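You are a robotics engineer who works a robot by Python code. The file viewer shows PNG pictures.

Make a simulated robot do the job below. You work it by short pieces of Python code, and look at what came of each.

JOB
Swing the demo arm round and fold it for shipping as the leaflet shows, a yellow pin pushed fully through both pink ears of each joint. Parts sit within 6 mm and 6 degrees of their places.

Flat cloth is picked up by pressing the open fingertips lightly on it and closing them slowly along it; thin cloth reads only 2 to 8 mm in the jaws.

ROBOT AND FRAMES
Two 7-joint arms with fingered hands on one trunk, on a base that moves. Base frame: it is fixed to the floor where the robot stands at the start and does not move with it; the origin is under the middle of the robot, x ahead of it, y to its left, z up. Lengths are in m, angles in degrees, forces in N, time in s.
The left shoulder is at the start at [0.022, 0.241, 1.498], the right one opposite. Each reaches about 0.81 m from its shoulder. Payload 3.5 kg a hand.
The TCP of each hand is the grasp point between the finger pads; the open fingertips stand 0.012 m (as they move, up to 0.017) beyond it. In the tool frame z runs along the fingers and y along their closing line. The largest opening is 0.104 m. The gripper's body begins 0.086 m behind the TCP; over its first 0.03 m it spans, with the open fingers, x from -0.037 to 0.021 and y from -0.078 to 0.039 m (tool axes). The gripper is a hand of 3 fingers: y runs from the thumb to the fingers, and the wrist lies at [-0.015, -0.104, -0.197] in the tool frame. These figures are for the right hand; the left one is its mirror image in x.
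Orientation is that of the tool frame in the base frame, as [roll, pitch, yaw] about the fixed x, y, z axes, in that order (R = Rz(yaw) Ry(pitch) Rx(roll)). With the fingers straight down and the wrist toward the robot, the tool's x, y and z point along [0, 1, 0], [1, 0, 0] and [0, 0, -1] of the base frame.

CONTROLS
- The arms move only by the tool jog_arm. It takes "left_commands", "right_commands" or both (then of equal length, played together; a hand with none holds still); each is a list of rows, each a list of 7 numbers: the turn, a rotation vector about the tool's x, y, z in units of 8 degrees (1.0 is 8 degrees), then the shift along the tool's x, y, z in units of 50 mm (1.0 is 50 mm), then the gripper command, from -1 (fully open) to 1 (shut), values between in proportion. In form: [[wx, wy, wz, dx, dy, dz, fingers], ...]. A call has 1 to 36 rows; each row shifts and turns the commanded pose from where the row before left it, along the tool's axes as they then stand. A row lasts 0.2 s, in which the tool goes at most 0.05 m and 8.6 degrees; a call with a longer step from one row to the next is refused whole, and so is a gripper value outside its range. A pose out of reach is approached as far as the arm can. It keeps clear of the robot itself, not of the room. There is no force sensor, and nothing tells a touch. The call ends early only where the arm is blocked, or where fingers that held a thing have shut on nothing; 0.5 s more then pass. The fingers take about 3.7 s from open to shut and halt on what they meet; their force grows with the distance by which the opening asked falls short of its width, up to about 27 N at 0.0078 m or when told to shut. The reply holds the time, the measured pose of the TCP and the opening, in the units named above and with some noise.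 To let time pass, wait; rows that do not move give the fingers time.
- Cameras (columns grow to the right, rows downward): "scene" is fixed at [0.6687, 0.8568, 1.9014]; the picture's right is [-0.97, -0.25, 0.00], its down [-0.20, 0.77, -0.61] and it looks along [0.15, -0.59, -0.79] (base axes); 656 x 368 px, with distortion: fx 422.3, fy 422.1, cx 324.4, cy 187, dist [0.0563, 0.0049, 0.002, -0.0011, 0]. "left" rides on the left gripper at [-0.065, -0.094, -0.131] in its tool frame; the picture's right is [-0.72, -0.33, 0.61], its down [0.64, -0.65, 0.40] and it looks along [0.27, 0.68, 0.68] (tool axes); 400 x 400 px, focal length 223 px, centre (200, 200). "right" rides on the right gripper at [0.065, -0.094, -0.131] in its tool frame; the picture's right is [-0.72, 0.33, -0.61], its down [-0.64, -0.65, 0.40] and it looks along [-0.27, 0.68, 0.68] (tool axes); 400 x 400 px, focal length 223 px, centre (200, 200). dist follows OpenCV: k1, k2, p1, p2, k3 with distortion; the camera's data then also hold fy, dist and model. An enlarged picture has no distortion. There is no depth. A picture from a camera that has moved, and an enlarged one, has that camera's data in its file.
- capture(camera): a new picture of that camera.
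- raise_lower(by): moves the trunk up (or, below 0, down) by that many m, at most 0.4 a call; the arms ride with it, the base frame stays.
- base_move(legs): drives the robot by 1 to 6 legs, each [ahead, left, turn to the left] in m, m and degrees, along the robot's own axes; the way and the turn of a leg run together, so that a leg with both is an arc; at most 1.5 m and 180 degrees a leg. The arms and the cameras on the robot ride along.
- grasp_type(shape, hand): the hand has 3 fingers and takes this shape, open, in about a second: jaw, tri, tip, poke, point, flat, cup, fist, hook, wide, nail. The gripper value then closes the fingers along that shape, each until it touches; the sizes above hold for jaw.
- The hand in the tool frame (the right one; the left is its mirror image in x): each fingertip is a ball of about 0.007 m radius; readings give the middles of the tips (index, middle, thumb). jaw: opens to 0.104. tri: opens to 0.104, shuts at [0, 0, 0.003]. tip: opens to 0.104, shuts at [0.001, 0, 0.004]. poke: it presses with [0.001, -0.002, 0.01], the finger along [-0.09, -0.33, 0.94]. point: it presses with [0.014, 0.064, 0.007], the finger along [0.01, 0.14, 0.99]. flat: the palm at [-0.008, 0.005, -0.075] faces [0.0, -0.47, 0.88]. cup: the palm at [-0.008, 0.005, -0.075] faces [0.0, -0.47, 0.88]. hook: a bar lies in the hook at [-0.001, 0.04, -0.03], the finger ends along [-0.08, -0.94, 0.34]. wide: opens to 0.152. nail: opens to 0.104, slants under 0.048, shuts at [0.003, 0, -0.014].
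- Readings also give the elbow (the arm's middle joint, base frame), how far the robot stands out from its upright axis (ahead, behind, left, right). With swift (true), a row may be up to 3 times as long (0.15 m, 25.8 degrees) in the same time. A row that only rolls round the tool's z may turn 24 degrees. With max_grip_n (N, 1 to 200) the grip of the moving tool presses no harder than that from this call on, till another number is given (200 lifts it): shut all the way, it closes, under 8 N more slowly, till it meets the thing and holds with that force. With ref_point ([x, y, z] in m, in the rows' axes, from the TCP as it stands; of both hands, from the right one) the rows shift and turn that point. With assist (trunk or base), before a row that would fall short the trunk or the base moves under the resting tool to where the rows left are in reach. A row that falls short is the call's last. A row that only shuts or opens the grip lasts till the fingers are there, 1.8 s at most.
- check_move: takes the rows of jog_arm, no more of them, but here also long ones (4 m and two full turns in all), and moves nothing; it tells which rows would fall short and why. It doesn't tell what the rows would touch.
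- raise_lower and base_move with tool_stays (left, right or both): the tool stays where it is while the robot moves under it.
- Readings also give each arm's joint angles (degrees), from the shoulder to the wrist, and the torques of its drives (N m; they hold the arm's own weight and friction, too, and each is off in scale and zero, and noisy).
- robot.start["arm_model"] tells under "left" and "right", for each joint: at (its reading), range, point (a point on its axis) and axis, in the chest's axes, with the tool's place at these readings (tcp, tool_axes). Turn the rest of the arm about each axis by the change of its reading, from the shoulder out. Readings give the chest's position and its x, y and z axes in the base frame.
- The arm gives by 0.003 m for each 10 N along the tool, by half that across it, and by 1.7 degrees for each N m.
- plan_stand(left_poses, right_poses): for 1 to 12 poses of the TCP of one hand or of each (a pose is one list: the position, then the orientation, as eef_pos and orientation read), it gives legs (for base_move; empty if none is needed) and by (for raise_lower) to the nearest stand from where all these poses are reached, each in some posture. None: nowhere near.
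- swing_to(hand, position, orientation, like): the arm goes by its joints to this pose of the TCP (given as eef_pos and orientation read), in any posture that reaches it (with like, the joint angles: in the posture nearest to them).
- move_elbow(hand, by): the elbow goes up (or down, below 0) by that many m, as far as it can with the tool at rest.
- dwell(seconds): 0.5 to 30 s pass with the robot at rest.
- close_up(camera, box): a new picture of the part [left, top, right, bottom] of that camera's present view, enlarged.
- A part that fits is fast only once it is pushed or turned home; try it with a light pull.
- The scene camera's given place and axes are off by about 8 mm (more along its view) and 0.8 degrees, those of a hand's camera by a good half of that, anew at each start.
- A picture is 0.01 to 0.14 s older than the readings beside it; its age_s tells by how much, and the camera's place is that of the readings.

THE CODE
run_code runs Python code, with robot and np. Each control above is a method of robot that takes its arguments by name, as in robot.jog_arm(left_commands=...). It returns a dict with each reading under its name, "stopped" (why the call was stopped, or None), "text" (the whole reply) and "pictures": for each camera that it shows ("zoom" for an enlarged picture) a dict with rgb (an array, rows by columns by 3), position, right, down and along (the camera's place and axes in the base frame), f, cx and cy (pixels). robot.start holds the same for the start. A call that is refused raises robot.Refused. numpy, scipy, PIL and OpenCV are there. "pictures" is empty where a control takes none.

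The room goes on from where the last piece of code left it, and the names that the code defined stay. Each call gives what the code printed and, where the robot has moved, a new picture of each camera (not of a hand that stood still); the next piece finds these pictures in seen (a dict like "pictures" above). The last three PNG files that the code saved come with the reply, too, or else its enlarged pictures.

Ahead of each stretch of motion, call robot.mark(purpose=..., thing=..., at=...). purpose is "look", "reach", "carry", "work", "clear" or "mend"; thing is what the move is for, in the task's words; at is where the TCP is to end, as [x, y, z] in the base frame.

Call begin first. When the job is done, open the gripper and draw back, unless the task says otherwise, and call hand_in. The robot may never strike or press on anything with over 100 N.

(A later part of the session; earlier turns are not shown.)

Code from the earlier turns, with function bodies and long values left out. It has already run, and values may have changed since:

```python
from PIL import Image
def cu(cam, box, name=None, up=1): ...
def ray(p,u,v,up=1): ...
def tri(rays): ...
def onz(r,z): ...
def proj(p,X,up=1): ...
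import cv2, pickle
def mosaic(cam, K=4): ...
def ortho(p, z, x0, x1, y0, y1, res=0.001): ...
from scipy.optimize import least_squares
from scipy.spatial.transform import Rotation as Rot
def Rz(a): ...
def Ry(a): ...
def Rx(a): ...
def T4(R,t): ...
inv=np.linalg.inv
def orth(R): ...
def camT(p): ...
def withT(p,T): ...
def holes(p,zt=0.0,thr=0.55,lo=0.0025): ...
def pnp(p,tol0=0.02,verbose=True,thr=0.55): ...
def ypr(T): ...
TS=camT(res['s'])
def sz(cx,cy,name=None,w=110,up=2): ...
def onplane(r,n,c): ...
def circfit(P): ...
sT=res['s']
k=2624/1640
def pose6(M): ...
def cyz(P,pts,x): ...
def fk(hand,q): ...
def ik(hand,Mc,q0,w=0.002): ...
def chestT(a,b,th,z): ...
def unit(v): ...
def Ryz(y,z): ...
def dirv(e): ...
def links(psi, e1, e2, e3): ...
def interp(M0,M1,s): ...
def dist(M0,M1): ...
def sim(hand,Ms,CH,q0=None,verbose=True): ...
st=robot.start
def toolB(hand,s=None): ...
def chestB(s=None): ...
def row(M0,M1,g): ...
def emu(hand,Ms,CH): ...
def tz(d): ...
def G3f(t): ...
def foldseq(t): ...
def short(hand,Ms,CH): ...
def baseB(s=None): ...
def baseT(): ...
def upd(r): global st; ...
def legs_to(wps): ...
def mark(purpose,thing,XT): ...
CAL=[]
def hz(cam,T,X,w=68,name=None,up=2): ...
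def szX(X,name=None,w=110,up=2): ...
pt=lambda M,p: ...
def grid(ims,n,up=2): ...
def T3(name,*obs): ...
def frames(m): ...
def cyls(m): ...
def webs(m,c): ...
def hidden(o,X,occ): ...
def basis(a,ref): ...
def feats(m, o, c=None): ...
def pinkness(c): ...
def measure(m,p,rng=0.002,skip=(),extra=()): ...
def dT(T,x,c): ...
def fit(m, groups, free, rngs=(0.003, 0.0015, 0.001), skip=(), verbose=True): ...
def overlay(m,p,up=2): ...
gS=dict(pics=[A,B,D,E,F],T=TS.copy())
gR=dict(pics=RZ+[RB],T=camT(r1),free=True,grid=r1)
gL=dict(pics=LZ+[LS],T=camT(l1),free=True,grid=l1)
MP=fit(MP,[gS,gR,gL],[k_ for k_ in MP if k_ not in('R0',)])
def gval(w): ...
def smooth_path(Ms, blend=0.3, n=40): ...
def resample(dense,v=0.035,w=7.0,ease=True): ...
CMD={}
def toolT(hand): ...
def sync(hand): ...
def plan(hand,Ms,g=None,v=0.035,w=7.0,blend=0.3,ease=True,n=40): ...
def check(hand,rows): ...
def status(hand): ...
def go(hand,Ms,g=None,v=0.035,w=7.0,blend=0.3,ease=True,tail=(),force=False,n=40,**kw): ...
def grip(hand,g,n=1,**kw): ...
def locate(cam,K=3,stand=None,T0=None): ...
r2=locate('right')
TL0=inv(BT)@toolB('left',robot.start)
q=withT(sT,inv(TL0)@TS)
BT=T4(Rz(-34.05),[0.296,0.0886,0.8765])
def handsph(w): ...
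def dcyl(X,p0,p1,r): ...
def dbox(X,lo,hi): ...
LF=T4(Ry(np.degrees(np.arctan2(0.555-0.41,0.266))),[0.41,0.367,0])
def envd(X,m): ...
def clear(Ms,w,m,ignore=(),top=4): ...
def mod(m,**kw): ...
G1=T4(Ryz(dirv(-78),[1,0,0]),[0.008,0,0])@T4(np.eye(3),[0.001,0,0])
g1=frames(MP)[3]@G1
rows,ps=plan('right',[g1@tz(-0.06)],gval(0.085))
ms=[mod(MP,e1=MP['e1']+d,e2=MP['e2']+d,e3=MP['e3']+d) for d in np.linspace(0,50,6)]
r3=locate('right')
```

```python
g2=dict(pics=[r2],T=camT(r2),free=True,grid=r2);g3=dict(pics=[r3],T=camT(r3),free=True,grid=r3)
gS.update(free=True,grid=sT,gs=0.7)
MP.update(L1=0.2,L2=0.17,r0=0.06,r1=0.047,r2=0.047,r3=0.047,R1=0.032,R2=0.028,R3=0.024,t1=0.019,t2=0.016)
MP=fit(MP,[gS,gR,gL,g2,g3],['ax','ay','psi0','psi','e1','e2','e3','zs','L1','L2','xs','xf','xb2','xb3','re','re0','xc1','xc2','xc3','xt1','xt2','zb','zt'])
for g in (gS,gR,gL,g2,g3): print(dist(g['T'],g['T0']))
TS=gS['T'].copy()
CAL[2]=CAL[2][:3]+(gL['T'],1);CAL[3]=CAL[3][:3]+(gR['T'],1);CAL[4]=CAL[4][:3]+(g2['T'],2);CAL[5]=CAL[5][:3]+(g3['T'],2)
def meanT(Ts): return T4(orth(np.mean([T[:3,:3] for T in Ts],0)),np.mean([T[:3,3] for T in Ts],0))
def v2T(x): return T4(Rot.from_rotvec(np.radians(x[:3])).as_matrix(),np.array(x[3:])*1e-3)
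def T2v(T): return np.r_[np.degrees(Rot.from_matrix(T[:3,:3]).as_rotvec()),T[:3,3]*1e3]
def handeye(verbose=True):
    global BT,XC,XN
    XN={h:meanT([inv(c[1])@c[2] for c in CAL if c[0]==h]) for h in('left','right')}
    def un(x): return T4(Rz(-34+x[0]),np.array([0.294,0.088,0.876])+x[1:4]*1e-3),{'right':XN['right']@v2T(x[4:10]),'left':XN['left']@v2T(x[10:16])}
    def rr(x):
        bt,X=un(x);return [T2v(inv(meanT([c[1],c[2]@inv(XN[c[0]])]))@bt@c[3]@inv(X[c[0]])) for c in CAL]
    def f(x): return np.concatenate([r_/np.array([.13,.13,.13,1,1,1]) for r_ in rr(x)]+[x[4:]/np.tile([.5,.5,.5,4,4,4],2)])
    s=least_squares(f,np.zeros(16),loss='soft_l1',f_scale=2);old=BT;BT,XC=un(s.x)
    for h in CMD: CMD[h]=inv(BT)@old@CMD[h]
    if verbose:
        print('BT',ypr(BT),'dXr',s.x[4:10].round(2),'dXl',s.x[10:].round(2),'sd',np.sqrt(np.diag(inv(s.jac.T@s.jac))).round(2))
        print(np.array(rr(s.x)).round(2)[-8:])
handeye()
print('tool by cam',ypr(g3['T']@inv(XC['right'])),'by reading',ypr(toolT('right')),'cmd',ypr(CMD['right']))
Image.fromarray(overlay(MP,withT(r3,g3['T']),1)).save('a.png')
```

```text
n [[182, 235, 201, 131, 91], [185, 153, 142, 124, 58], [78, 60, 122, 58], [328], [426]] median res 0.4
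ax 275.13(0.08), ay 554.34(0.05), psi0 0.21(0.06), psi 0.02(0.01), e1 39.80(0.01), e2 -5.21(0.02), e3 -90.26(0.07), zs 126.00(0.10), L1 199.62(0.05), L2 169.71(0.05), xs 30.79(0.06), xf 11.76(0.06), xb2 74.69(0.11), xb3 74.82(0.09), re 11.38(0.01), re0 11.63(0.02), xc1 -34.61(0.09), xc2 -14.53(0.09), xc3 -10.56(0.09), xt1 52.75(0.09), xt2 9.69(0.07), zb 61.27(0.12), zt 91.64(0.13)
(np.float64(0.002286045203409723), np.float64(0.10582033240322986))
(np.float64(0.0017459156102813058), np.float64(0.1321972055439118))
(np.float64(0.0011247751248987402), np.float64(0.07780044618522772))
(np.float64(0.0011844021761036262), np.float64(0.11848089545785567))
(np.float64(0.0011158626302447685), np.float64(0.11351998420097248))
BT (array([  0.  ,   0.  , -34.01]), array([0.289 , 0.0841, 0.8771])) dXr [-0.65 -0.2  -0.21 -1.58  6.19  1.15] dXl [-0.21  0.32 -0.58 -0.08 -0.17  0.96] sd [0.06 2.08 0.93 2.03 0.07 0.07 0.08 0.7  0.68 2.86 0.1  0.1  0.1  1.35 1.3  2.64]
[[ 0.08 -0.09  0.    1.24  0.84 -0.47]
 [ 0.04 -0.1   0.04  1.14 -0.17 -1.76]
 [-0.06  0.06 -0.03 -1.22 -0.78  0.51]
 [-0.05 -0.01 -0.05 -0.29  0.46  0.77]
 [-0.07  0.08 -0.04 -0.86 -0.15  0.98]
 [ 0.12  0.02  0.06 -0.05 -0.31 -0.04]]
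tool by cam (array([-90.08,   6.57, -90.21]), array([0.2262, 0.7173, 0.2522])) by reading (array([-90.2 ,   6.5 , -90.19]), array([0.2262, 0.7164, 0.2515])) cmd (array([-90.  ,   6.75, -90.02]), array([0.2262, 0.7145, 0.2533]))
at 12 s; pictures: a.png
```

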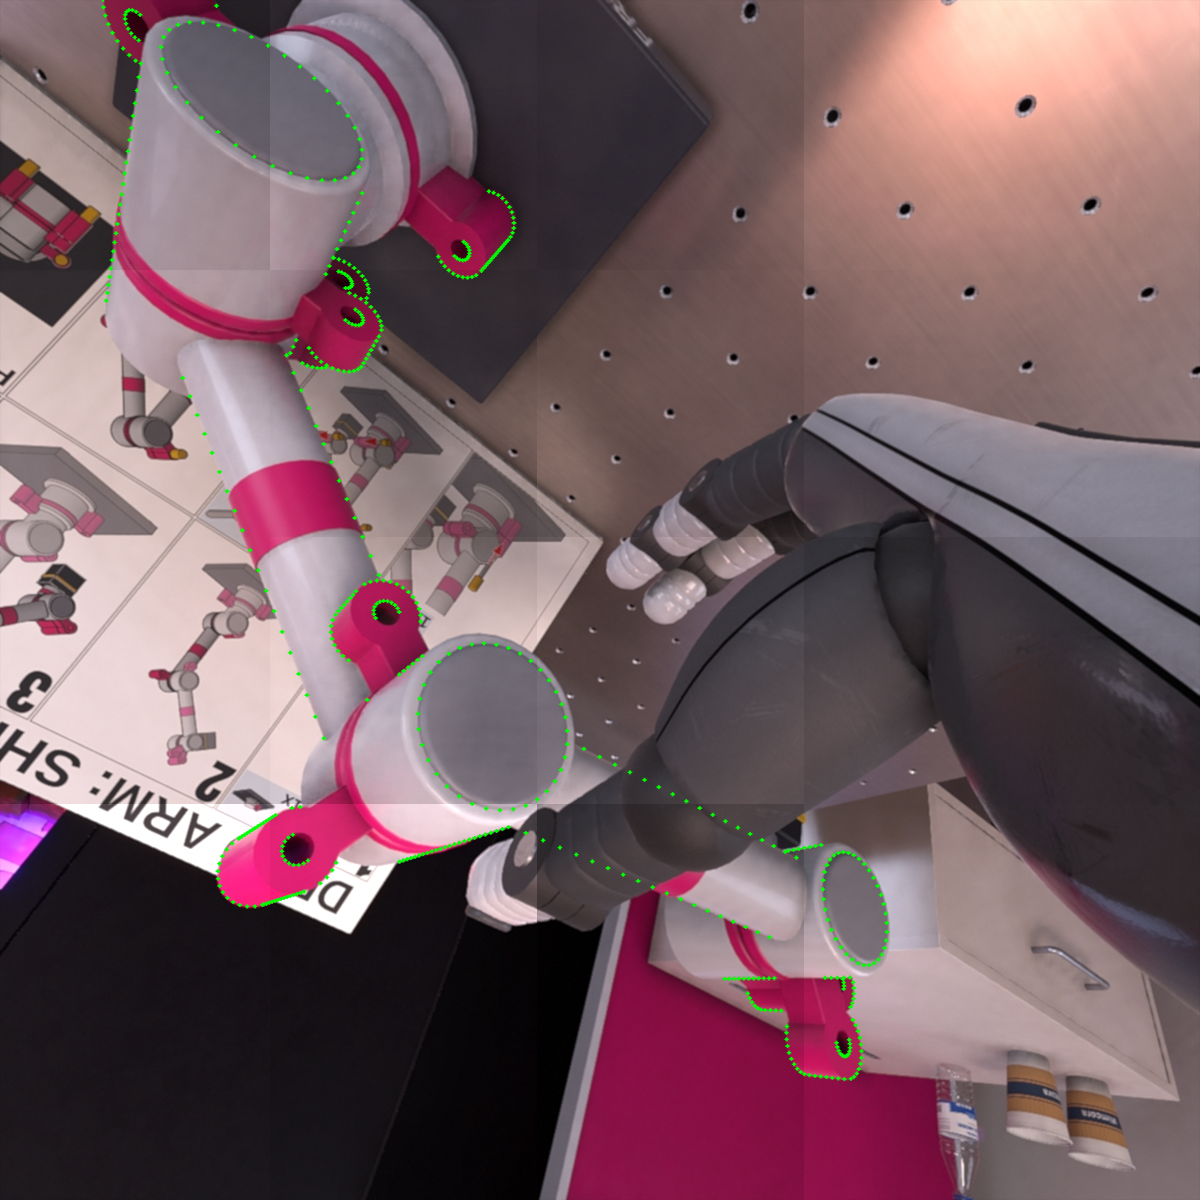

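```python
def tipov(p,TT,hand='right',up=2):
    im=cv2.resize(p['rgb'],None,fx=up,fy=up,interpolation=cv2.INTER_CUBIC)
    for t in st[hand+'_fingertips']:
        X=pt(TT,t);d=unit(X-p['position']);u,v=basis(d,np.array([0.3,0.5,0.8]))
        th=np.linspace(0,2*np.pi,24,endpoint=False)
        for a,b in proj(p,np.vstack([X+0.007*(np.outer(np.cos(th),u)+np.outer(np.sin(th),v)),X]),up): cv2.circle(im,(int(a),int(b)),1,(0,255,0),-1)
    return im
TT=g3['T']@inv(XC['right'])
p=szX(TT[:3,3]);Image.fromarray(tipov(p,TT)).save('a.png')
ps_=[hz('right',g3['T'],pt(TT,t)) for t in ([0,0.05,0],[0,-0.05,0])]
Image.fromarray(grid([tipov(p,TT) for p in ps_],2,1)).save('b.png')
```

```text
at 12 s; pictures: a.png, b.png
```

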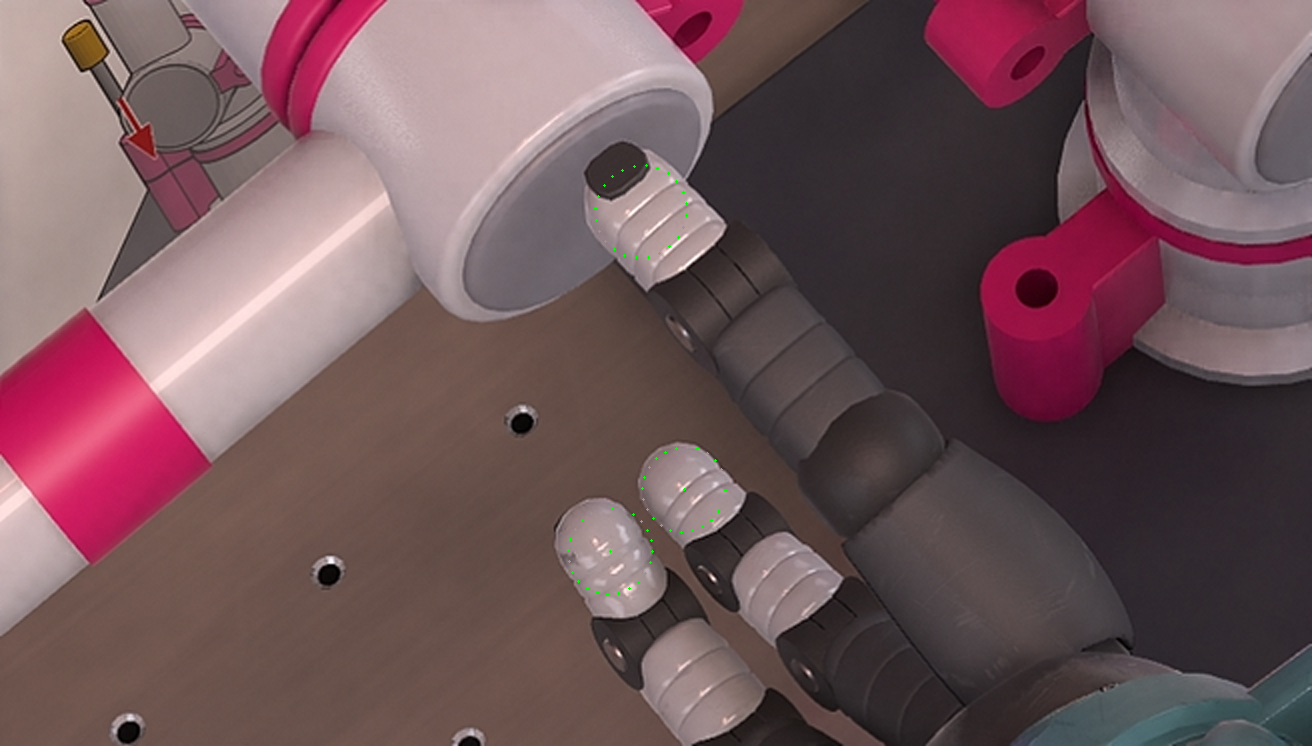

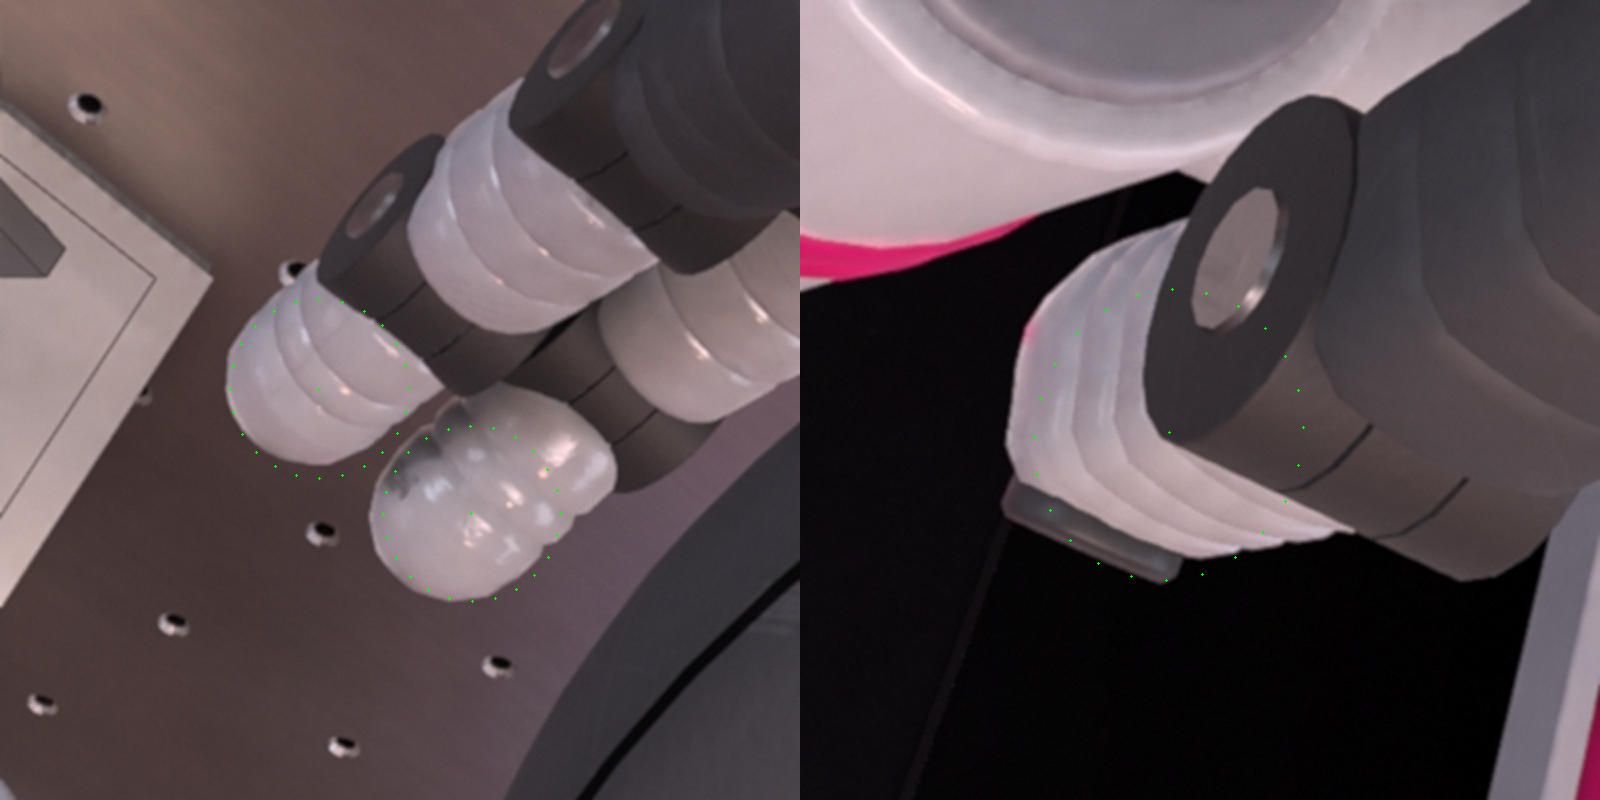

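```python
CMD['right']=TT.copy()
g1=frames(MP)[3]@G1
mark('reach','demo arm (elbow housing)',g1)
go('right',[g1@tz(-0.038),g1],[gval(0.078),gval(0.072)],v=0.02,tail=[1])
```

```text
t 15.4 TCP [0.2829 0.7062 0.2517] dev mm [ 0.8  1.8 -0.2] deg [ 0.07 -0.29  0.11] open 0.0429
  q [51.2, 32.5, -88.2, 94.3, 0.3, -80.3, -68.7] tau [11.68, 0.6, 5.08, 2.27, -0.94, -0.1, -0.07] tips [[0.0056, 0.029, 0.0033], [-0.0108, 0.0292, 0.004], [0.0005, -0.0335, 0.0028]] trunk [-0.592, 0.162]
at 15 s; pictures: scene, right
```

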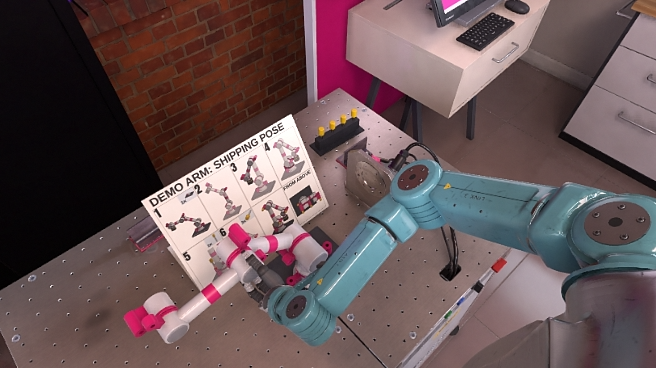

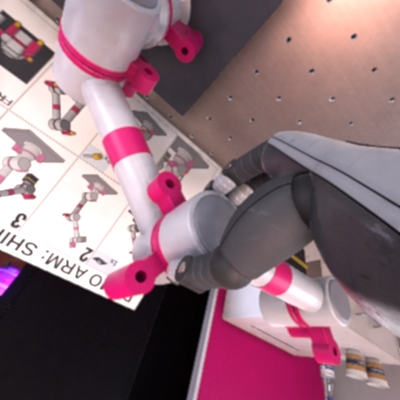

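```python
def look(free=('psi','e1','e2','e3'),guess=None,scene=None,skip=(),rngs=(0.006,0.003,0.0015,0.001),cal=True,usegrid=True,save=True,zooms=()):
    global MP,TT,gH,gSS
    m=mod(MP,**(guess or {}))
    mo=mosaic('right',3);T0=inv(BT)@meanT([toolB('right'),camT(mo)@inv(XN['right'])])@XC['right']
    q=withT(mo,T0);grid_=None
    if usegrid:
        try:
            h=holes(q,thr=0.7);Gd=np.round(h[:,2:4]/0.05)*0.05;ok=(np.linalg.norm(h[:,2:4]-Gd,axis=1)<0.005)&(Gd[:,0]>-0.01)&(Gd[:,0]<0.76)&(Gd[:,1]>-0.01)&(Gd[:,1]<1.16)
            if ok.sum()>=4: grid_=dict(q,G=np.c_[Gd[ok],np.zeros(ok.sum())],uv=h[ok,:2])
            print('holes',ok.sum())
        except Exception as e: print('no holes',e)
    gH=dict(pics=[q]+[hz('right',T0,X) for X in zooms],T=T0.copy(),free=True,grid=grid_,gs=0.7,prior=(0.0015,0.2))
    Fs=frames(m)
    if scene is None: scene=[pt(Fs[1],[0.01,0,0.1]),pt(Fs[3],[0.03,0,0]),pt(Fs[4],[0.03,0,0])]
    gSS=dict(pics=[szX(X) for X in scene],T=TS.copy())
    MP=fit(m,[gSS,gH],list(free),rngs=rngs,skip=skip)
    TT=gH['T']@inv(XC['right'])
    print('tool by cam vs cmd',T2v(inv(CMD['right'])@TT).round(2),' vs reading',T2v(inv(toolT('right'))@TT).round(2))
    print('errors: turret %.2f shoulder %.2f elbow %.2f wrist %.2f'%(MP['psi']-MP['psi0']-180,MP['e1']-90,MP['e2']-MP['e1']+140,MP['e3']-MP['e2']+40))
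    if cal: CAL.append(('right',toolB('right'),camT(mo),gH['T'].copy(),9))
    if save:
        Image.fromarray(overlay(MP,withT(q,gH['T']),1)).save('a.png')
        Image.fromarray(np.vstack([overlay(MP,p,1.5) for p in gSS['pics']])).save('b.png')
look()
```

```text
holes 19
n [[221, 190, 132], [337]] median res 0.37
psi 0.03(0.01), e1 39.79(0.01), e2 -5.21(0.02), e3 -90.39(0.08)
tool by cam vs cmd [ 0.19 -0.23  0.19  1.01 -0.2  -0.4 ]  vs reading [ 0.13  0.06  0.08  0.22 -2.04 -0.19]
errors: turret -180.18 shoulder -50.21 elbow 95.00 wrist -45.18
at 15 s; pictures: a.png, b.png
```

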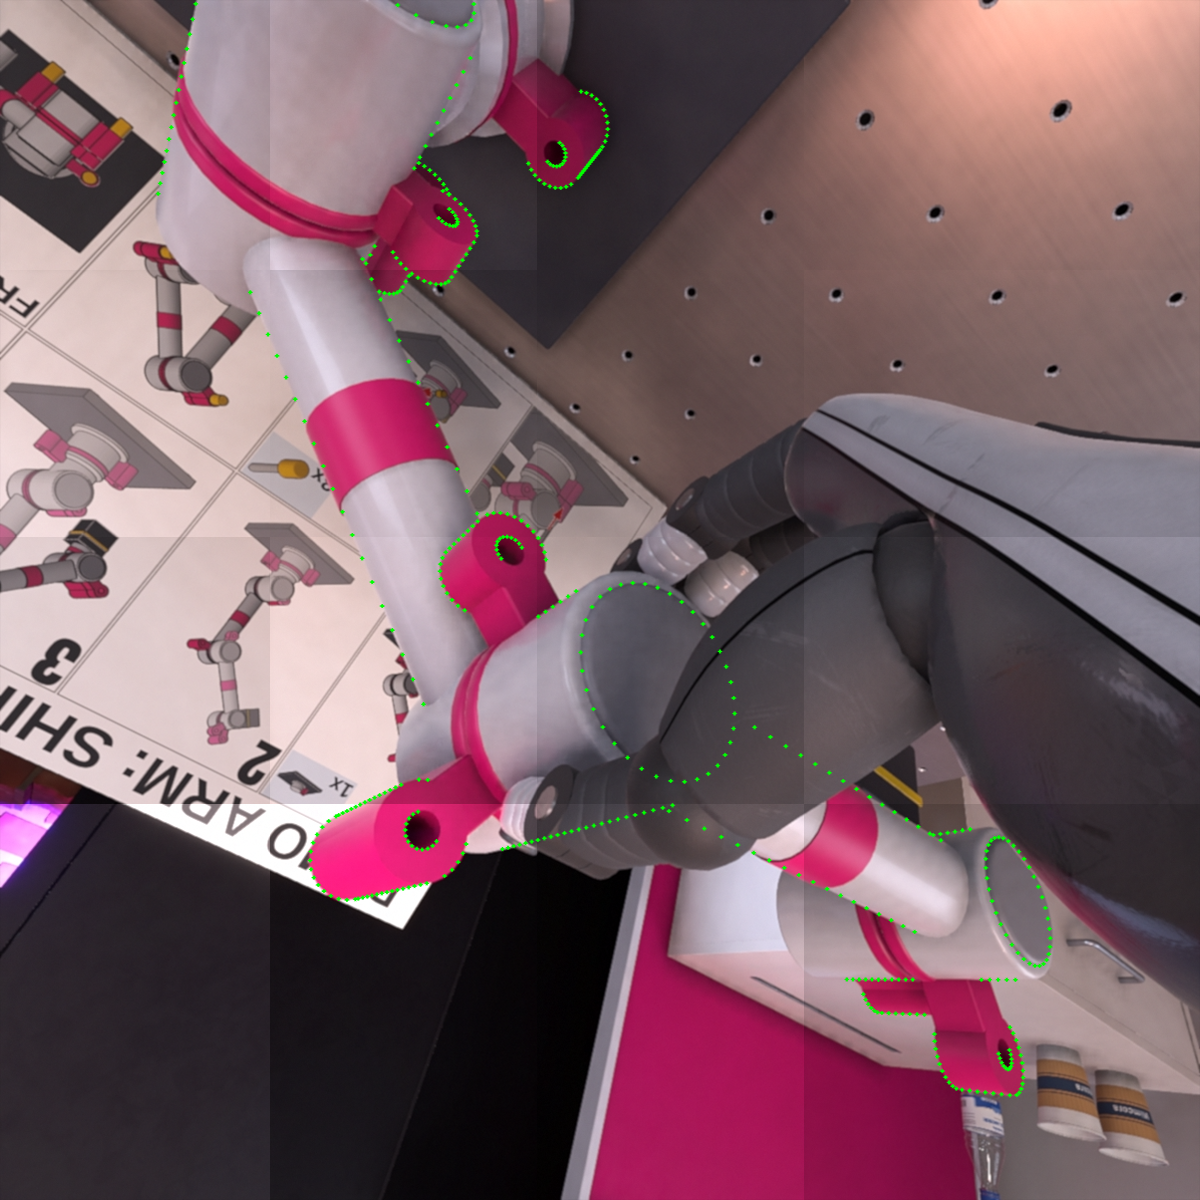

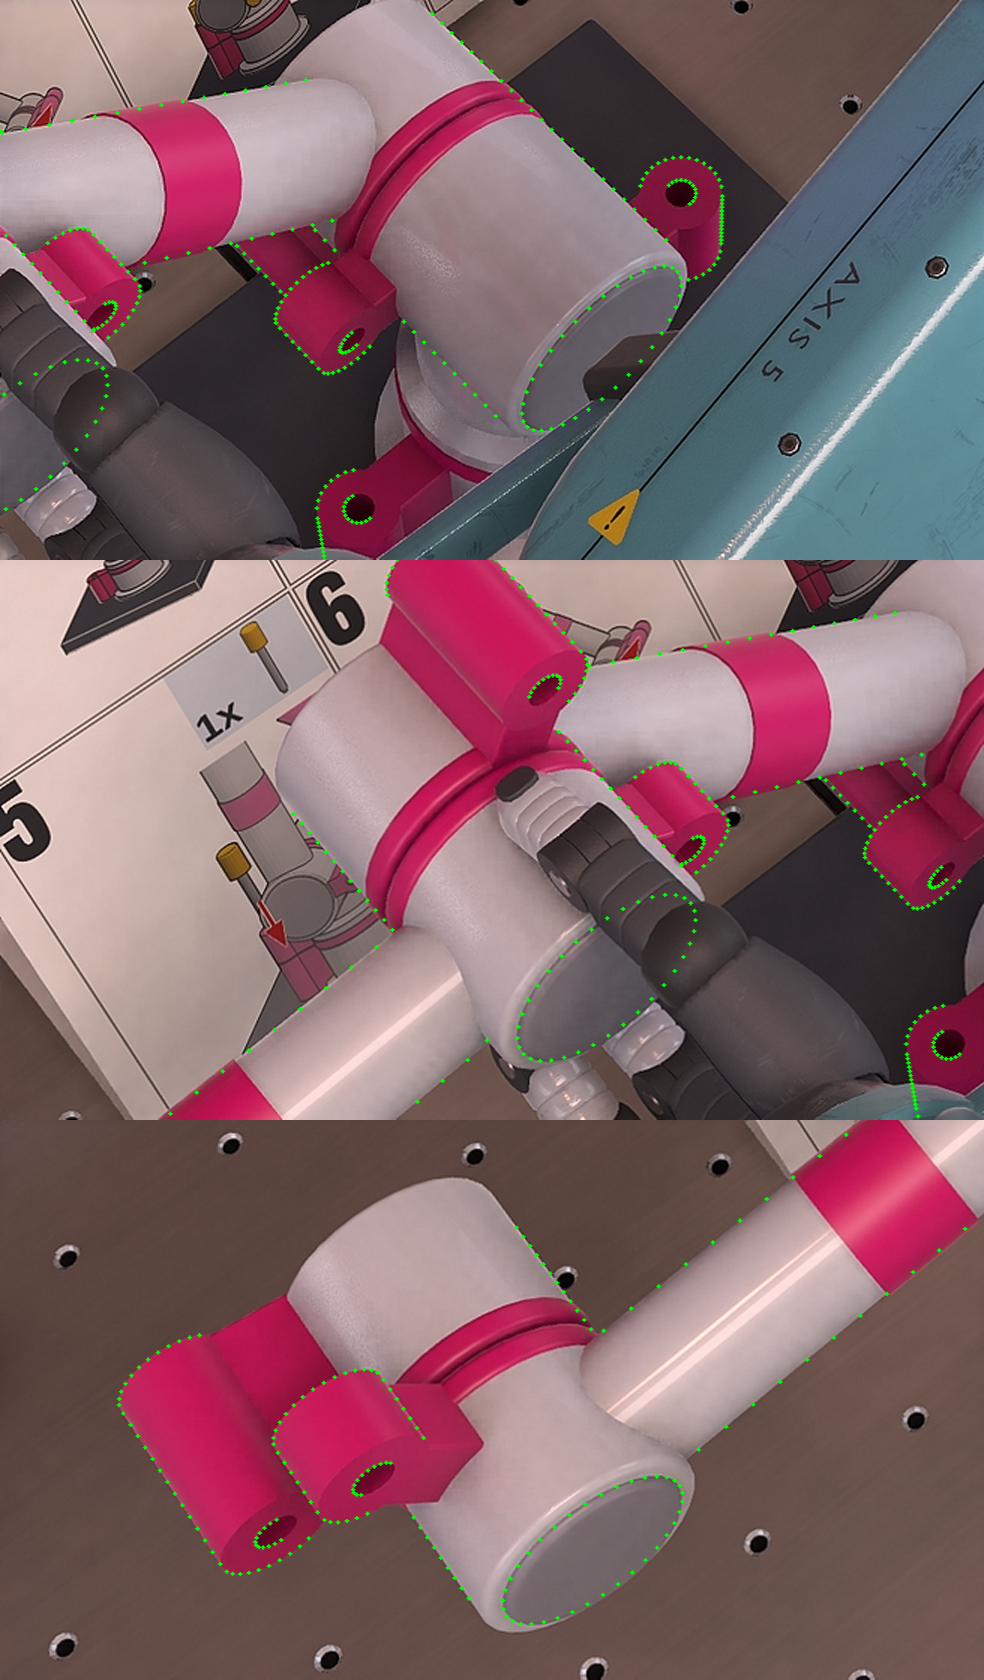

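```python
def arc(m,idx,n=10,**d):
    Gp=inv(frames(m)[idx])@CMD['right']
    return [frames(mod(m,**{k_:m[k_]+v*s for k_,v in d.items()}))[idx]@Gp for s in np.linspace(0,1,n+1)[1:]]
def adv(**d): return {k_:MP[k_]+v for k_,v in d.items()}
mark('work','demo arm: raise the upper arm (step 2)',arc(MP,3,e1=50.2,e2=50.2)[-1])
go('right',arc(MP,3,e1=15,e2=15),v=0.012,blend=0,n=4)
look(guess=adv(e1=14,e2=14,e3=14),rngs=(0.01,0.005,0.002,0.001))
```

```text
t 17.1 TCP [0.2829 0.6735 0.2842] dev mm [-2.9  6.  -0.2] deg [-0.71 -0.27  0.01] open 0.0419
  q [49.9, 45.6, -85.6, 108.5, -2.9, -72.9, -57.9] tau [11.95, 7.56, 6.77, 1.54, -1.21, -2.3, 0.19] tips [[0.0052, 0.0309, 0.0047], [-0.0122, 0.0312, 0.0037], [-0.0028, -0.0331, 0.0029]] trunk [-0.592, 0.162]
holes 34
n [[109, 90, 133], [325]] median res 0.43
psi 0.05(0.01), e1 52.02(0.01), e2 6.91(0.02), e3 -78.22(0.09)
tool by cam vs cmd [-0.62 -0.37  0.04 -2.07  5.67 -0.6 ]  vs reading [ 0.09 -0.1   0.03  0.87 -0.36 -0.37]
errors: turret -180.16 shoulder -37.98 elbow 94.89 wrist -45.13
at 17 s; pictures: scene, right, a.png, b.png
```

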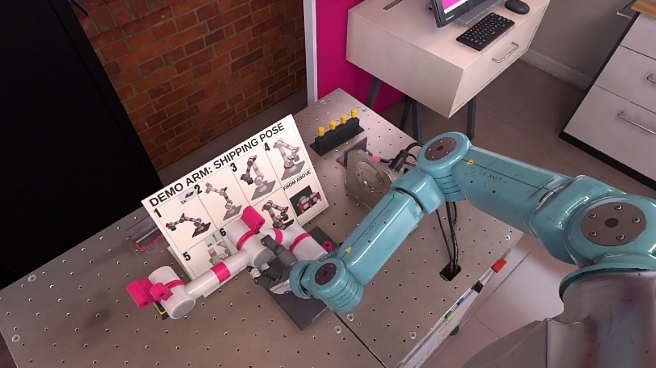

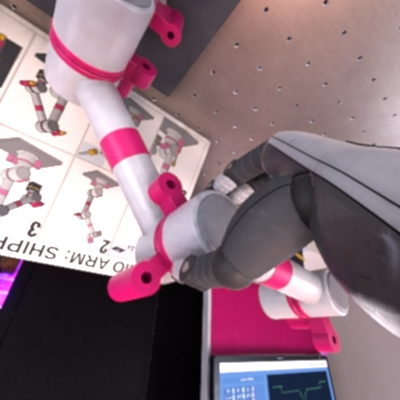

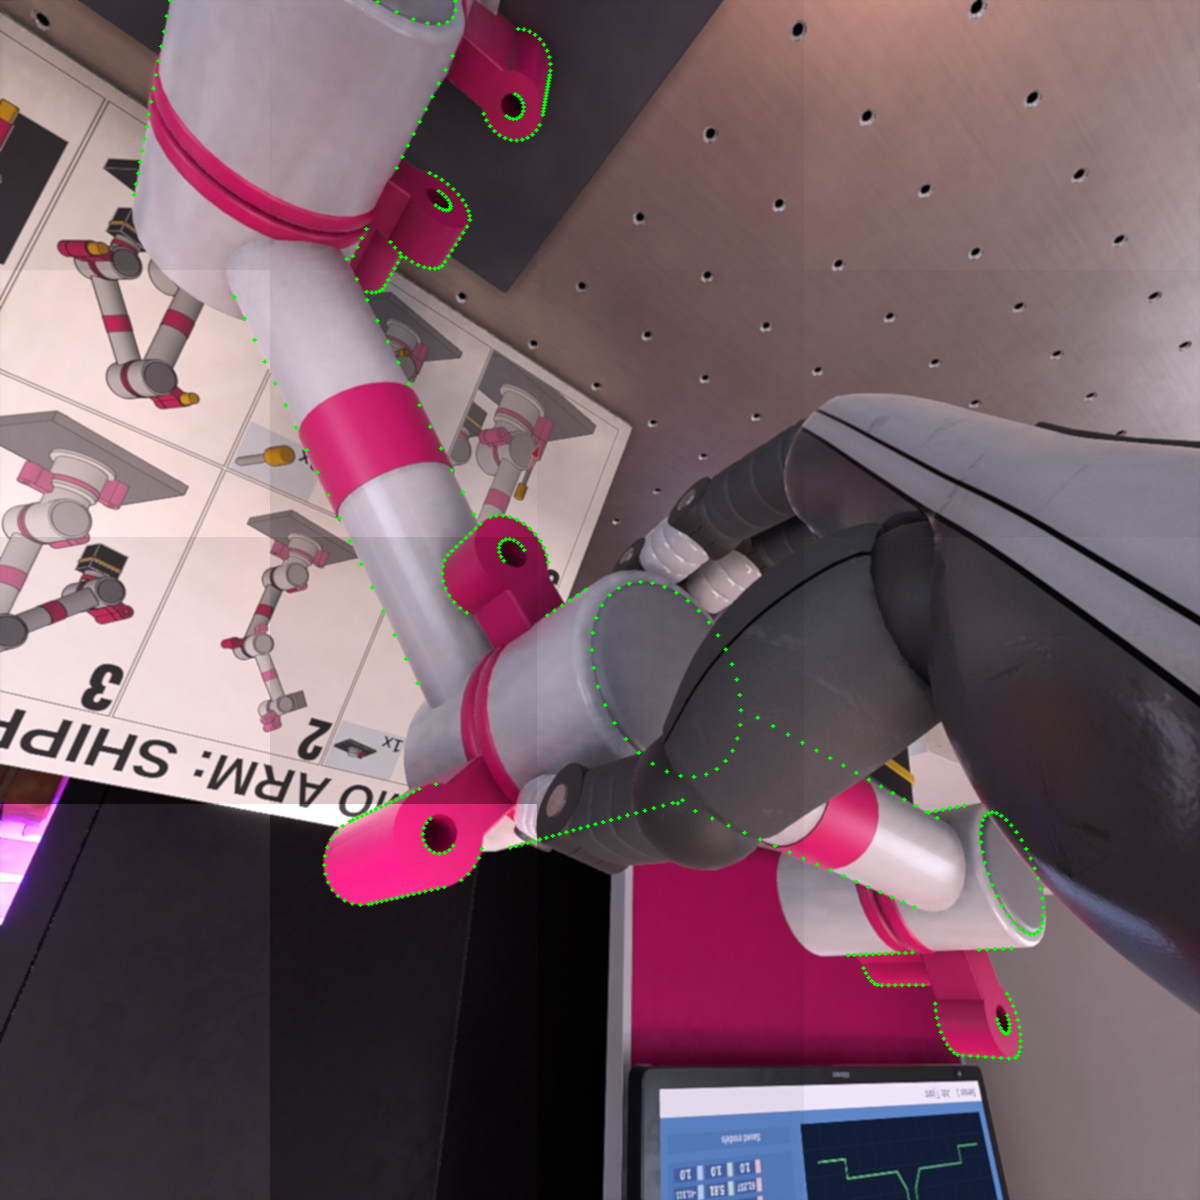

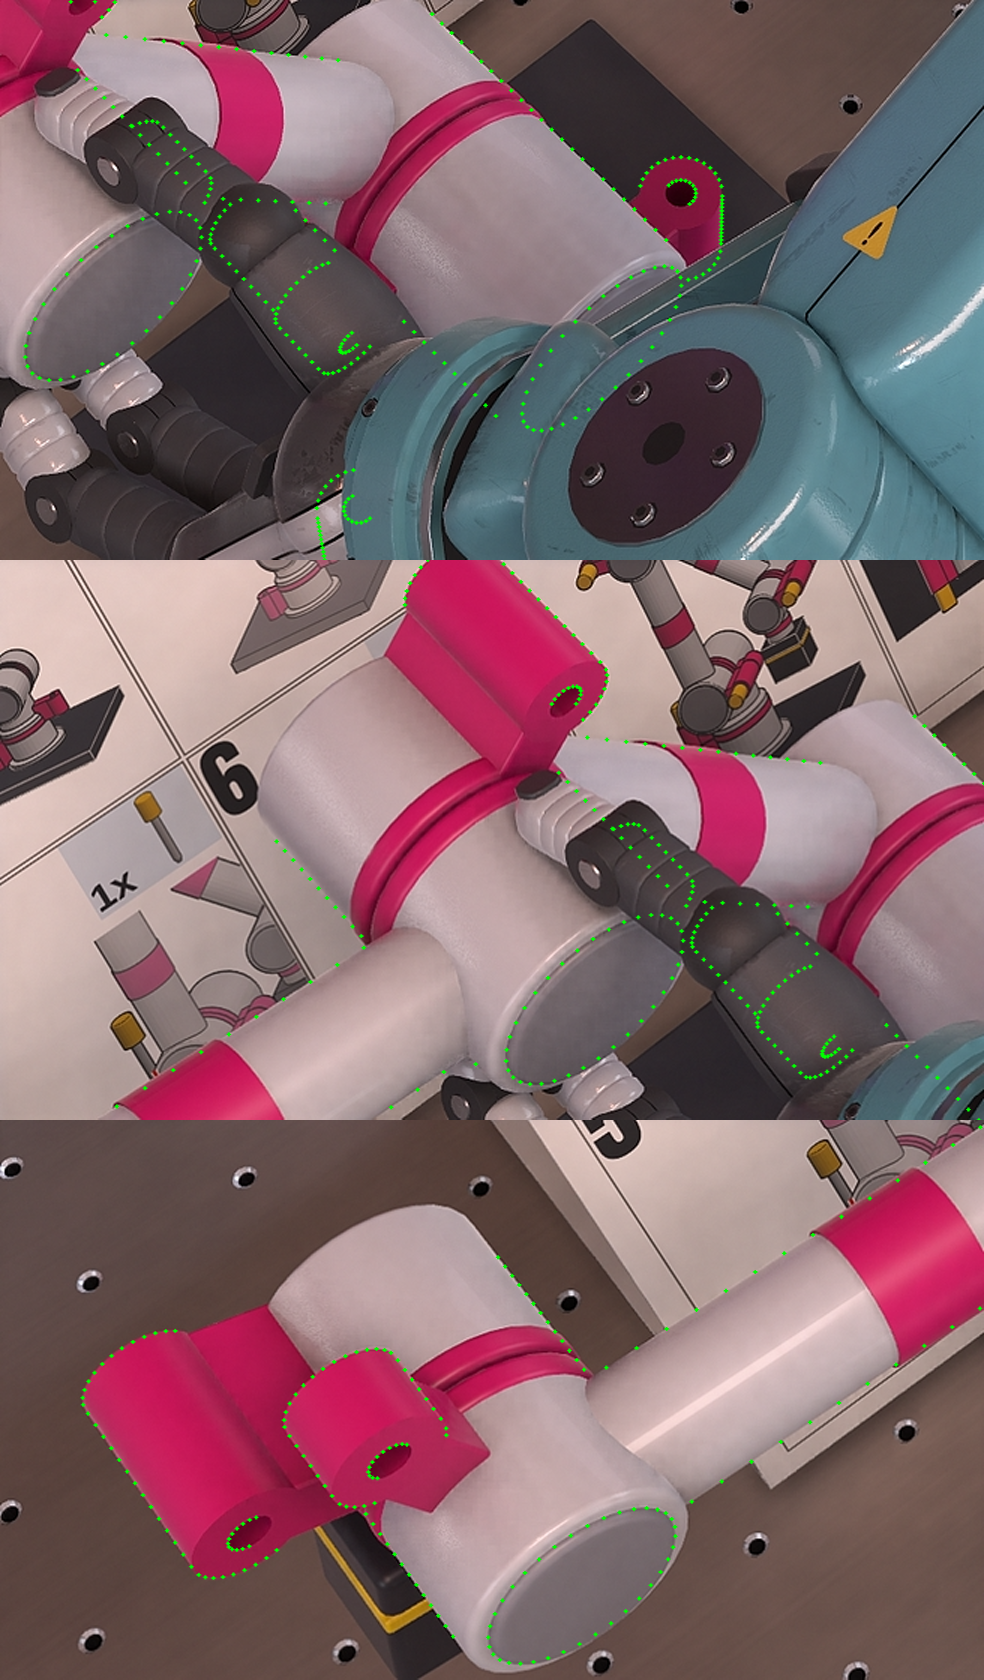

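```python
go('right',arc(MP,3,e1=34.5,e2=34.5),v=0.014,blend=0,n=4)
look(guess=adv(e1=35,e2=35,e3=35),rngs=(0.01,0.005,0.002,0.001))
```

```text
t 19.6 TCP [0.284  0.563  0.3248] dev mm [-3.8  5.6  0.8] deg [-0.68 -0.34 -0.29] open 0.0418
  q [33.0, 75.0, -75.5, 120.6, -34.1, -44.6, -9.5] tau [3.36, 10.6, 3.56, -0.97, 0.42, -1.68, 0.31] tips [[0.0058, 0.0301, 0.0047], [-0.0116, 0.0306, 0.0036], [-0.0008, -0.0318, 0.0027]] trunk [-0.592, 0.162]
holes 25
n [[152, 143, 139], [271]] median res 0.48
psi 0.10(0.01), e1 86.83(0.01), e2 41.67(0.01), e3 -43.33(0.06)
tool by cam vs cmd [-0.71 -0.5  -0.45 -2.1   5.09 -0.57]  vs reading [-0.03 -0.16 -0.16  1.71 -0.5  -1.43]
errors: turret -180.11 shoulder -3.17 elbow 94.85 wrist -45.00
at 20 s; pictures: scene, right, a.png, b.png
```

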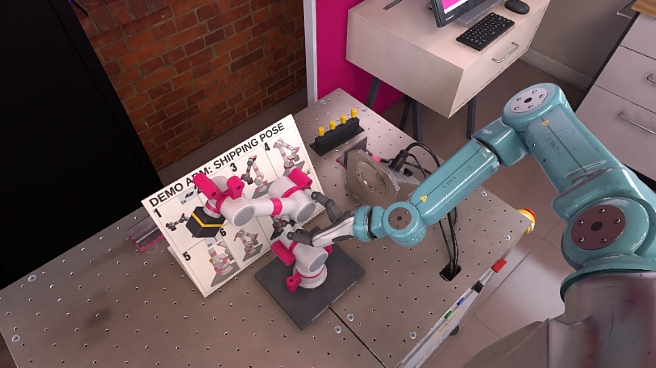

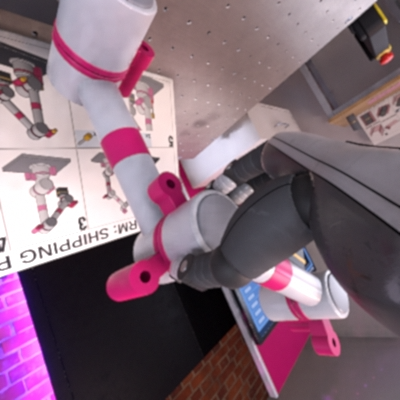

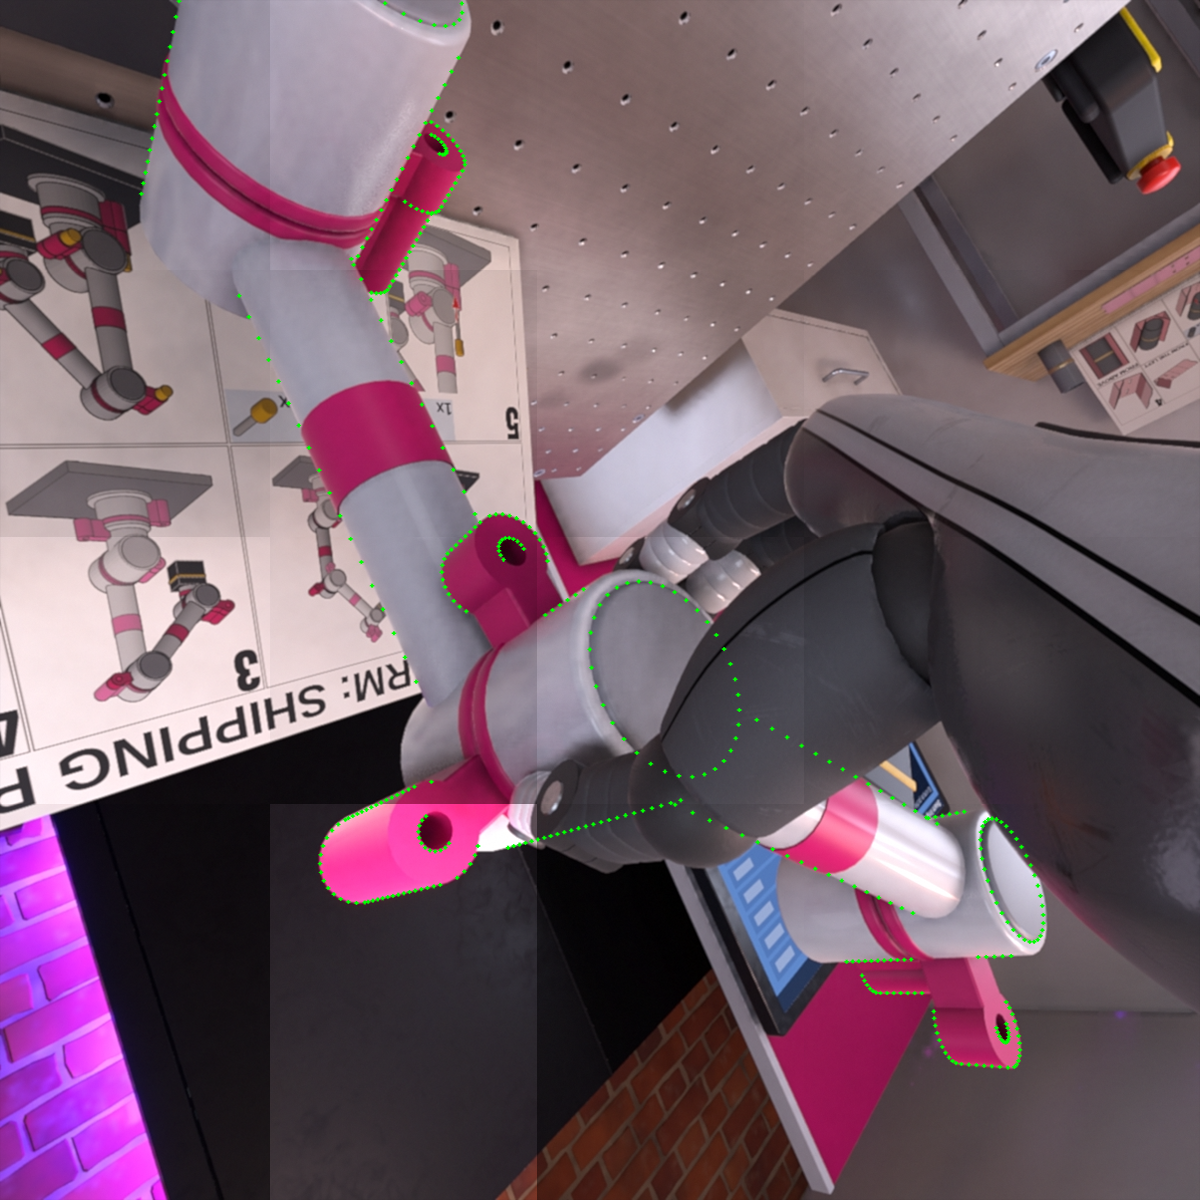

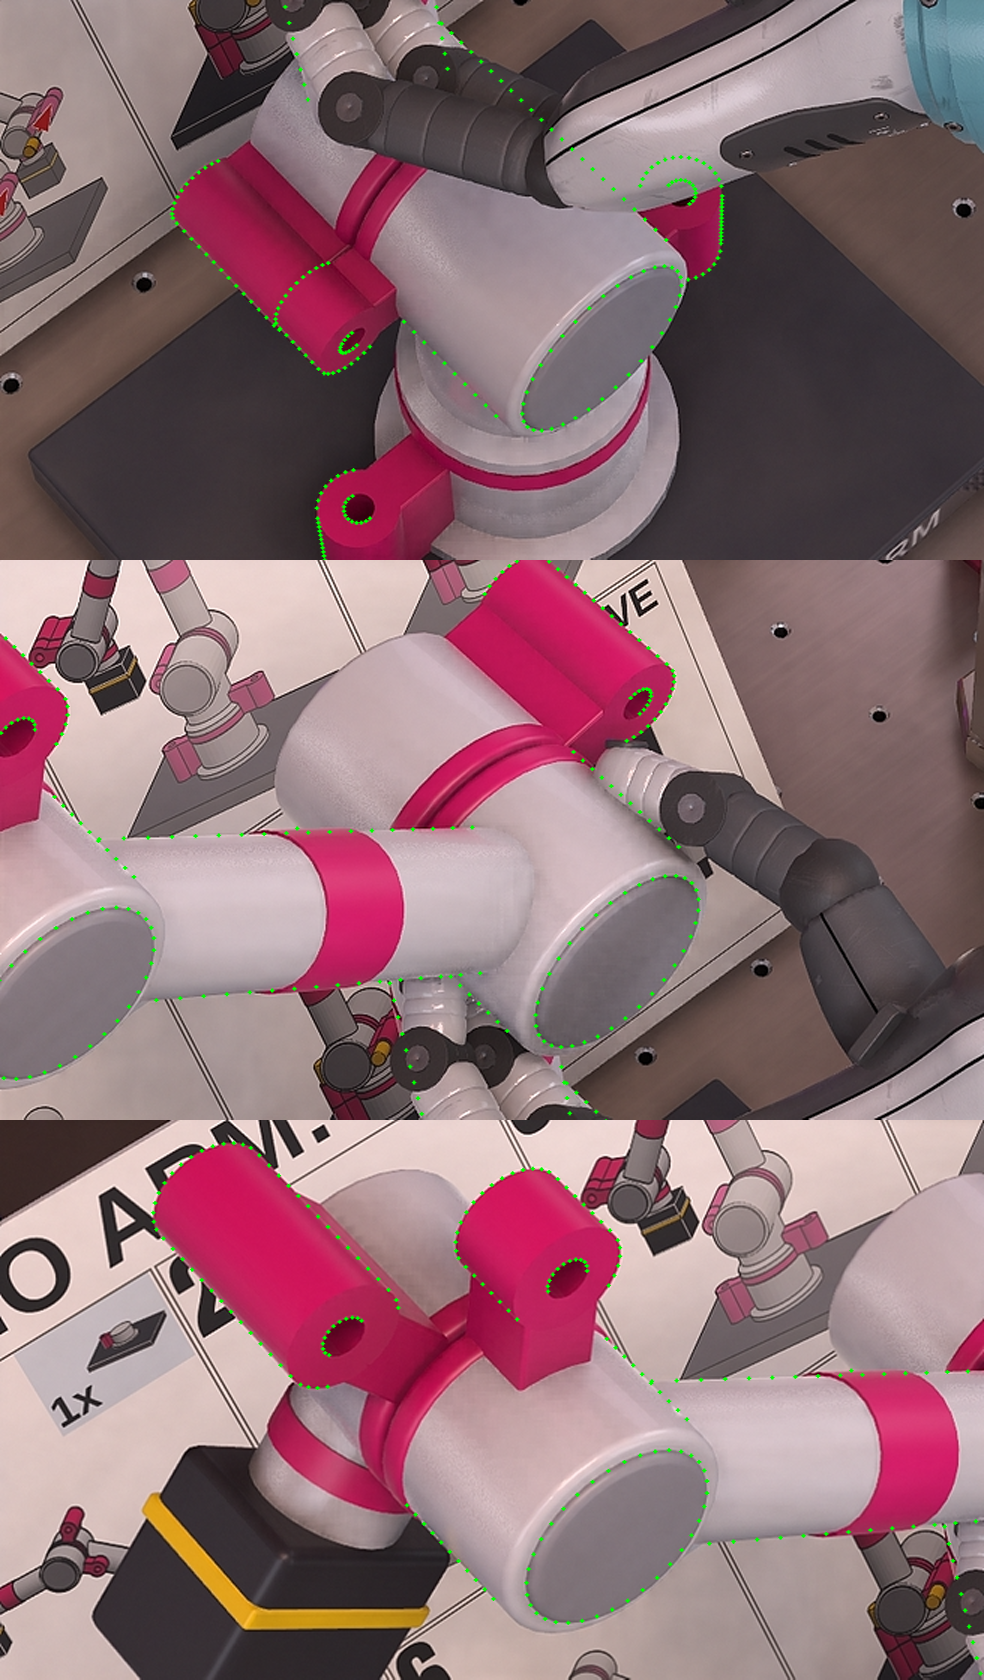

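```python
go('right',arc(MP,3,n=3,e1=3.1,e2=3.1),v=0.006,blend=0,n=4)
look(guess=adv(e1=3,e2=3,e3=3),save=False)
handeye()
Image.fromarray(overlay(MP,gSS['pics'][0])).save('a.png')
```

```text
t 20.7 TCP [0.2826 0.5508 0.3243] dev mm [-2.5  4.7 -0.6] deg [-0.62 -0.57 -0.29] open 0.0418
  q [30.7, 76.8, -74.7, 120.0, -40.3, -43.4, -1.6] tau [3.47, 11.18, 3.92, -1.09, 0.42, -1.72, 0.3] tips [[0.0058, 0.0301, 0.0047], [-0.0116, 0.0306, 0.0036], [-0.0008, -0.0318, 0.0027]] trunk [-0.592, 0.162]
holes 20
n [[162, 169, 156], [272]] median res 0.44
psi 0.10(0.01), e1 90.34(0.01), e2 45.14(0.01), e3 -39.88(0.05)
tool by cam vs cmd [-0.48 -0.55 -0.16 -1.54  3.99 -0.51]  vs reading [ 0.14  0.03  0.13  0.99 -0.75  0.07]
errors: turret -180.11 shoulder 0.34 elbow 94.80 wrist -45.02
BT (array([  0.  ,   0.  , -34.01]), array([0.2877, 0.0848, 0.8783])) dXr [-0.7  -0.22 -0.24 -1.97  5.85 -0.86] dXl [-0.21  0.31 -0.58 -0.87  0.57 -0.57] sd [0.05 1.11 0.57 0.92 0.05 0.05 0.05 0.51 0.51 1.33 0.1  0.1  0.1  0.99 1.02 1.47]
[[-0.06  0.05 -0.03 -1.22 -0.85  0.47]
 [-0.11  0.02 -0.06 -0.36  0.62  0.93]
 [-0.12  0.1  -0.05 -0.96 -0.01  1.13]
 [ 0.07  0.04  0.05 -0.75 -0.09 -0.1 ]
 [ 0.05  0.06  0.07  0.13 -1.41 -0.44]
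 [ 0.07 -0.03  0.01  0.51  0.55 -0.12]
 [-0.01 -0.12 -0.16  0.36  0.05 -0.53]
 [ 0.08 -0.01  0.09 -0.16 -0.21  0.8 ]]
at 21 s; pictures: scene, right, a.png
```

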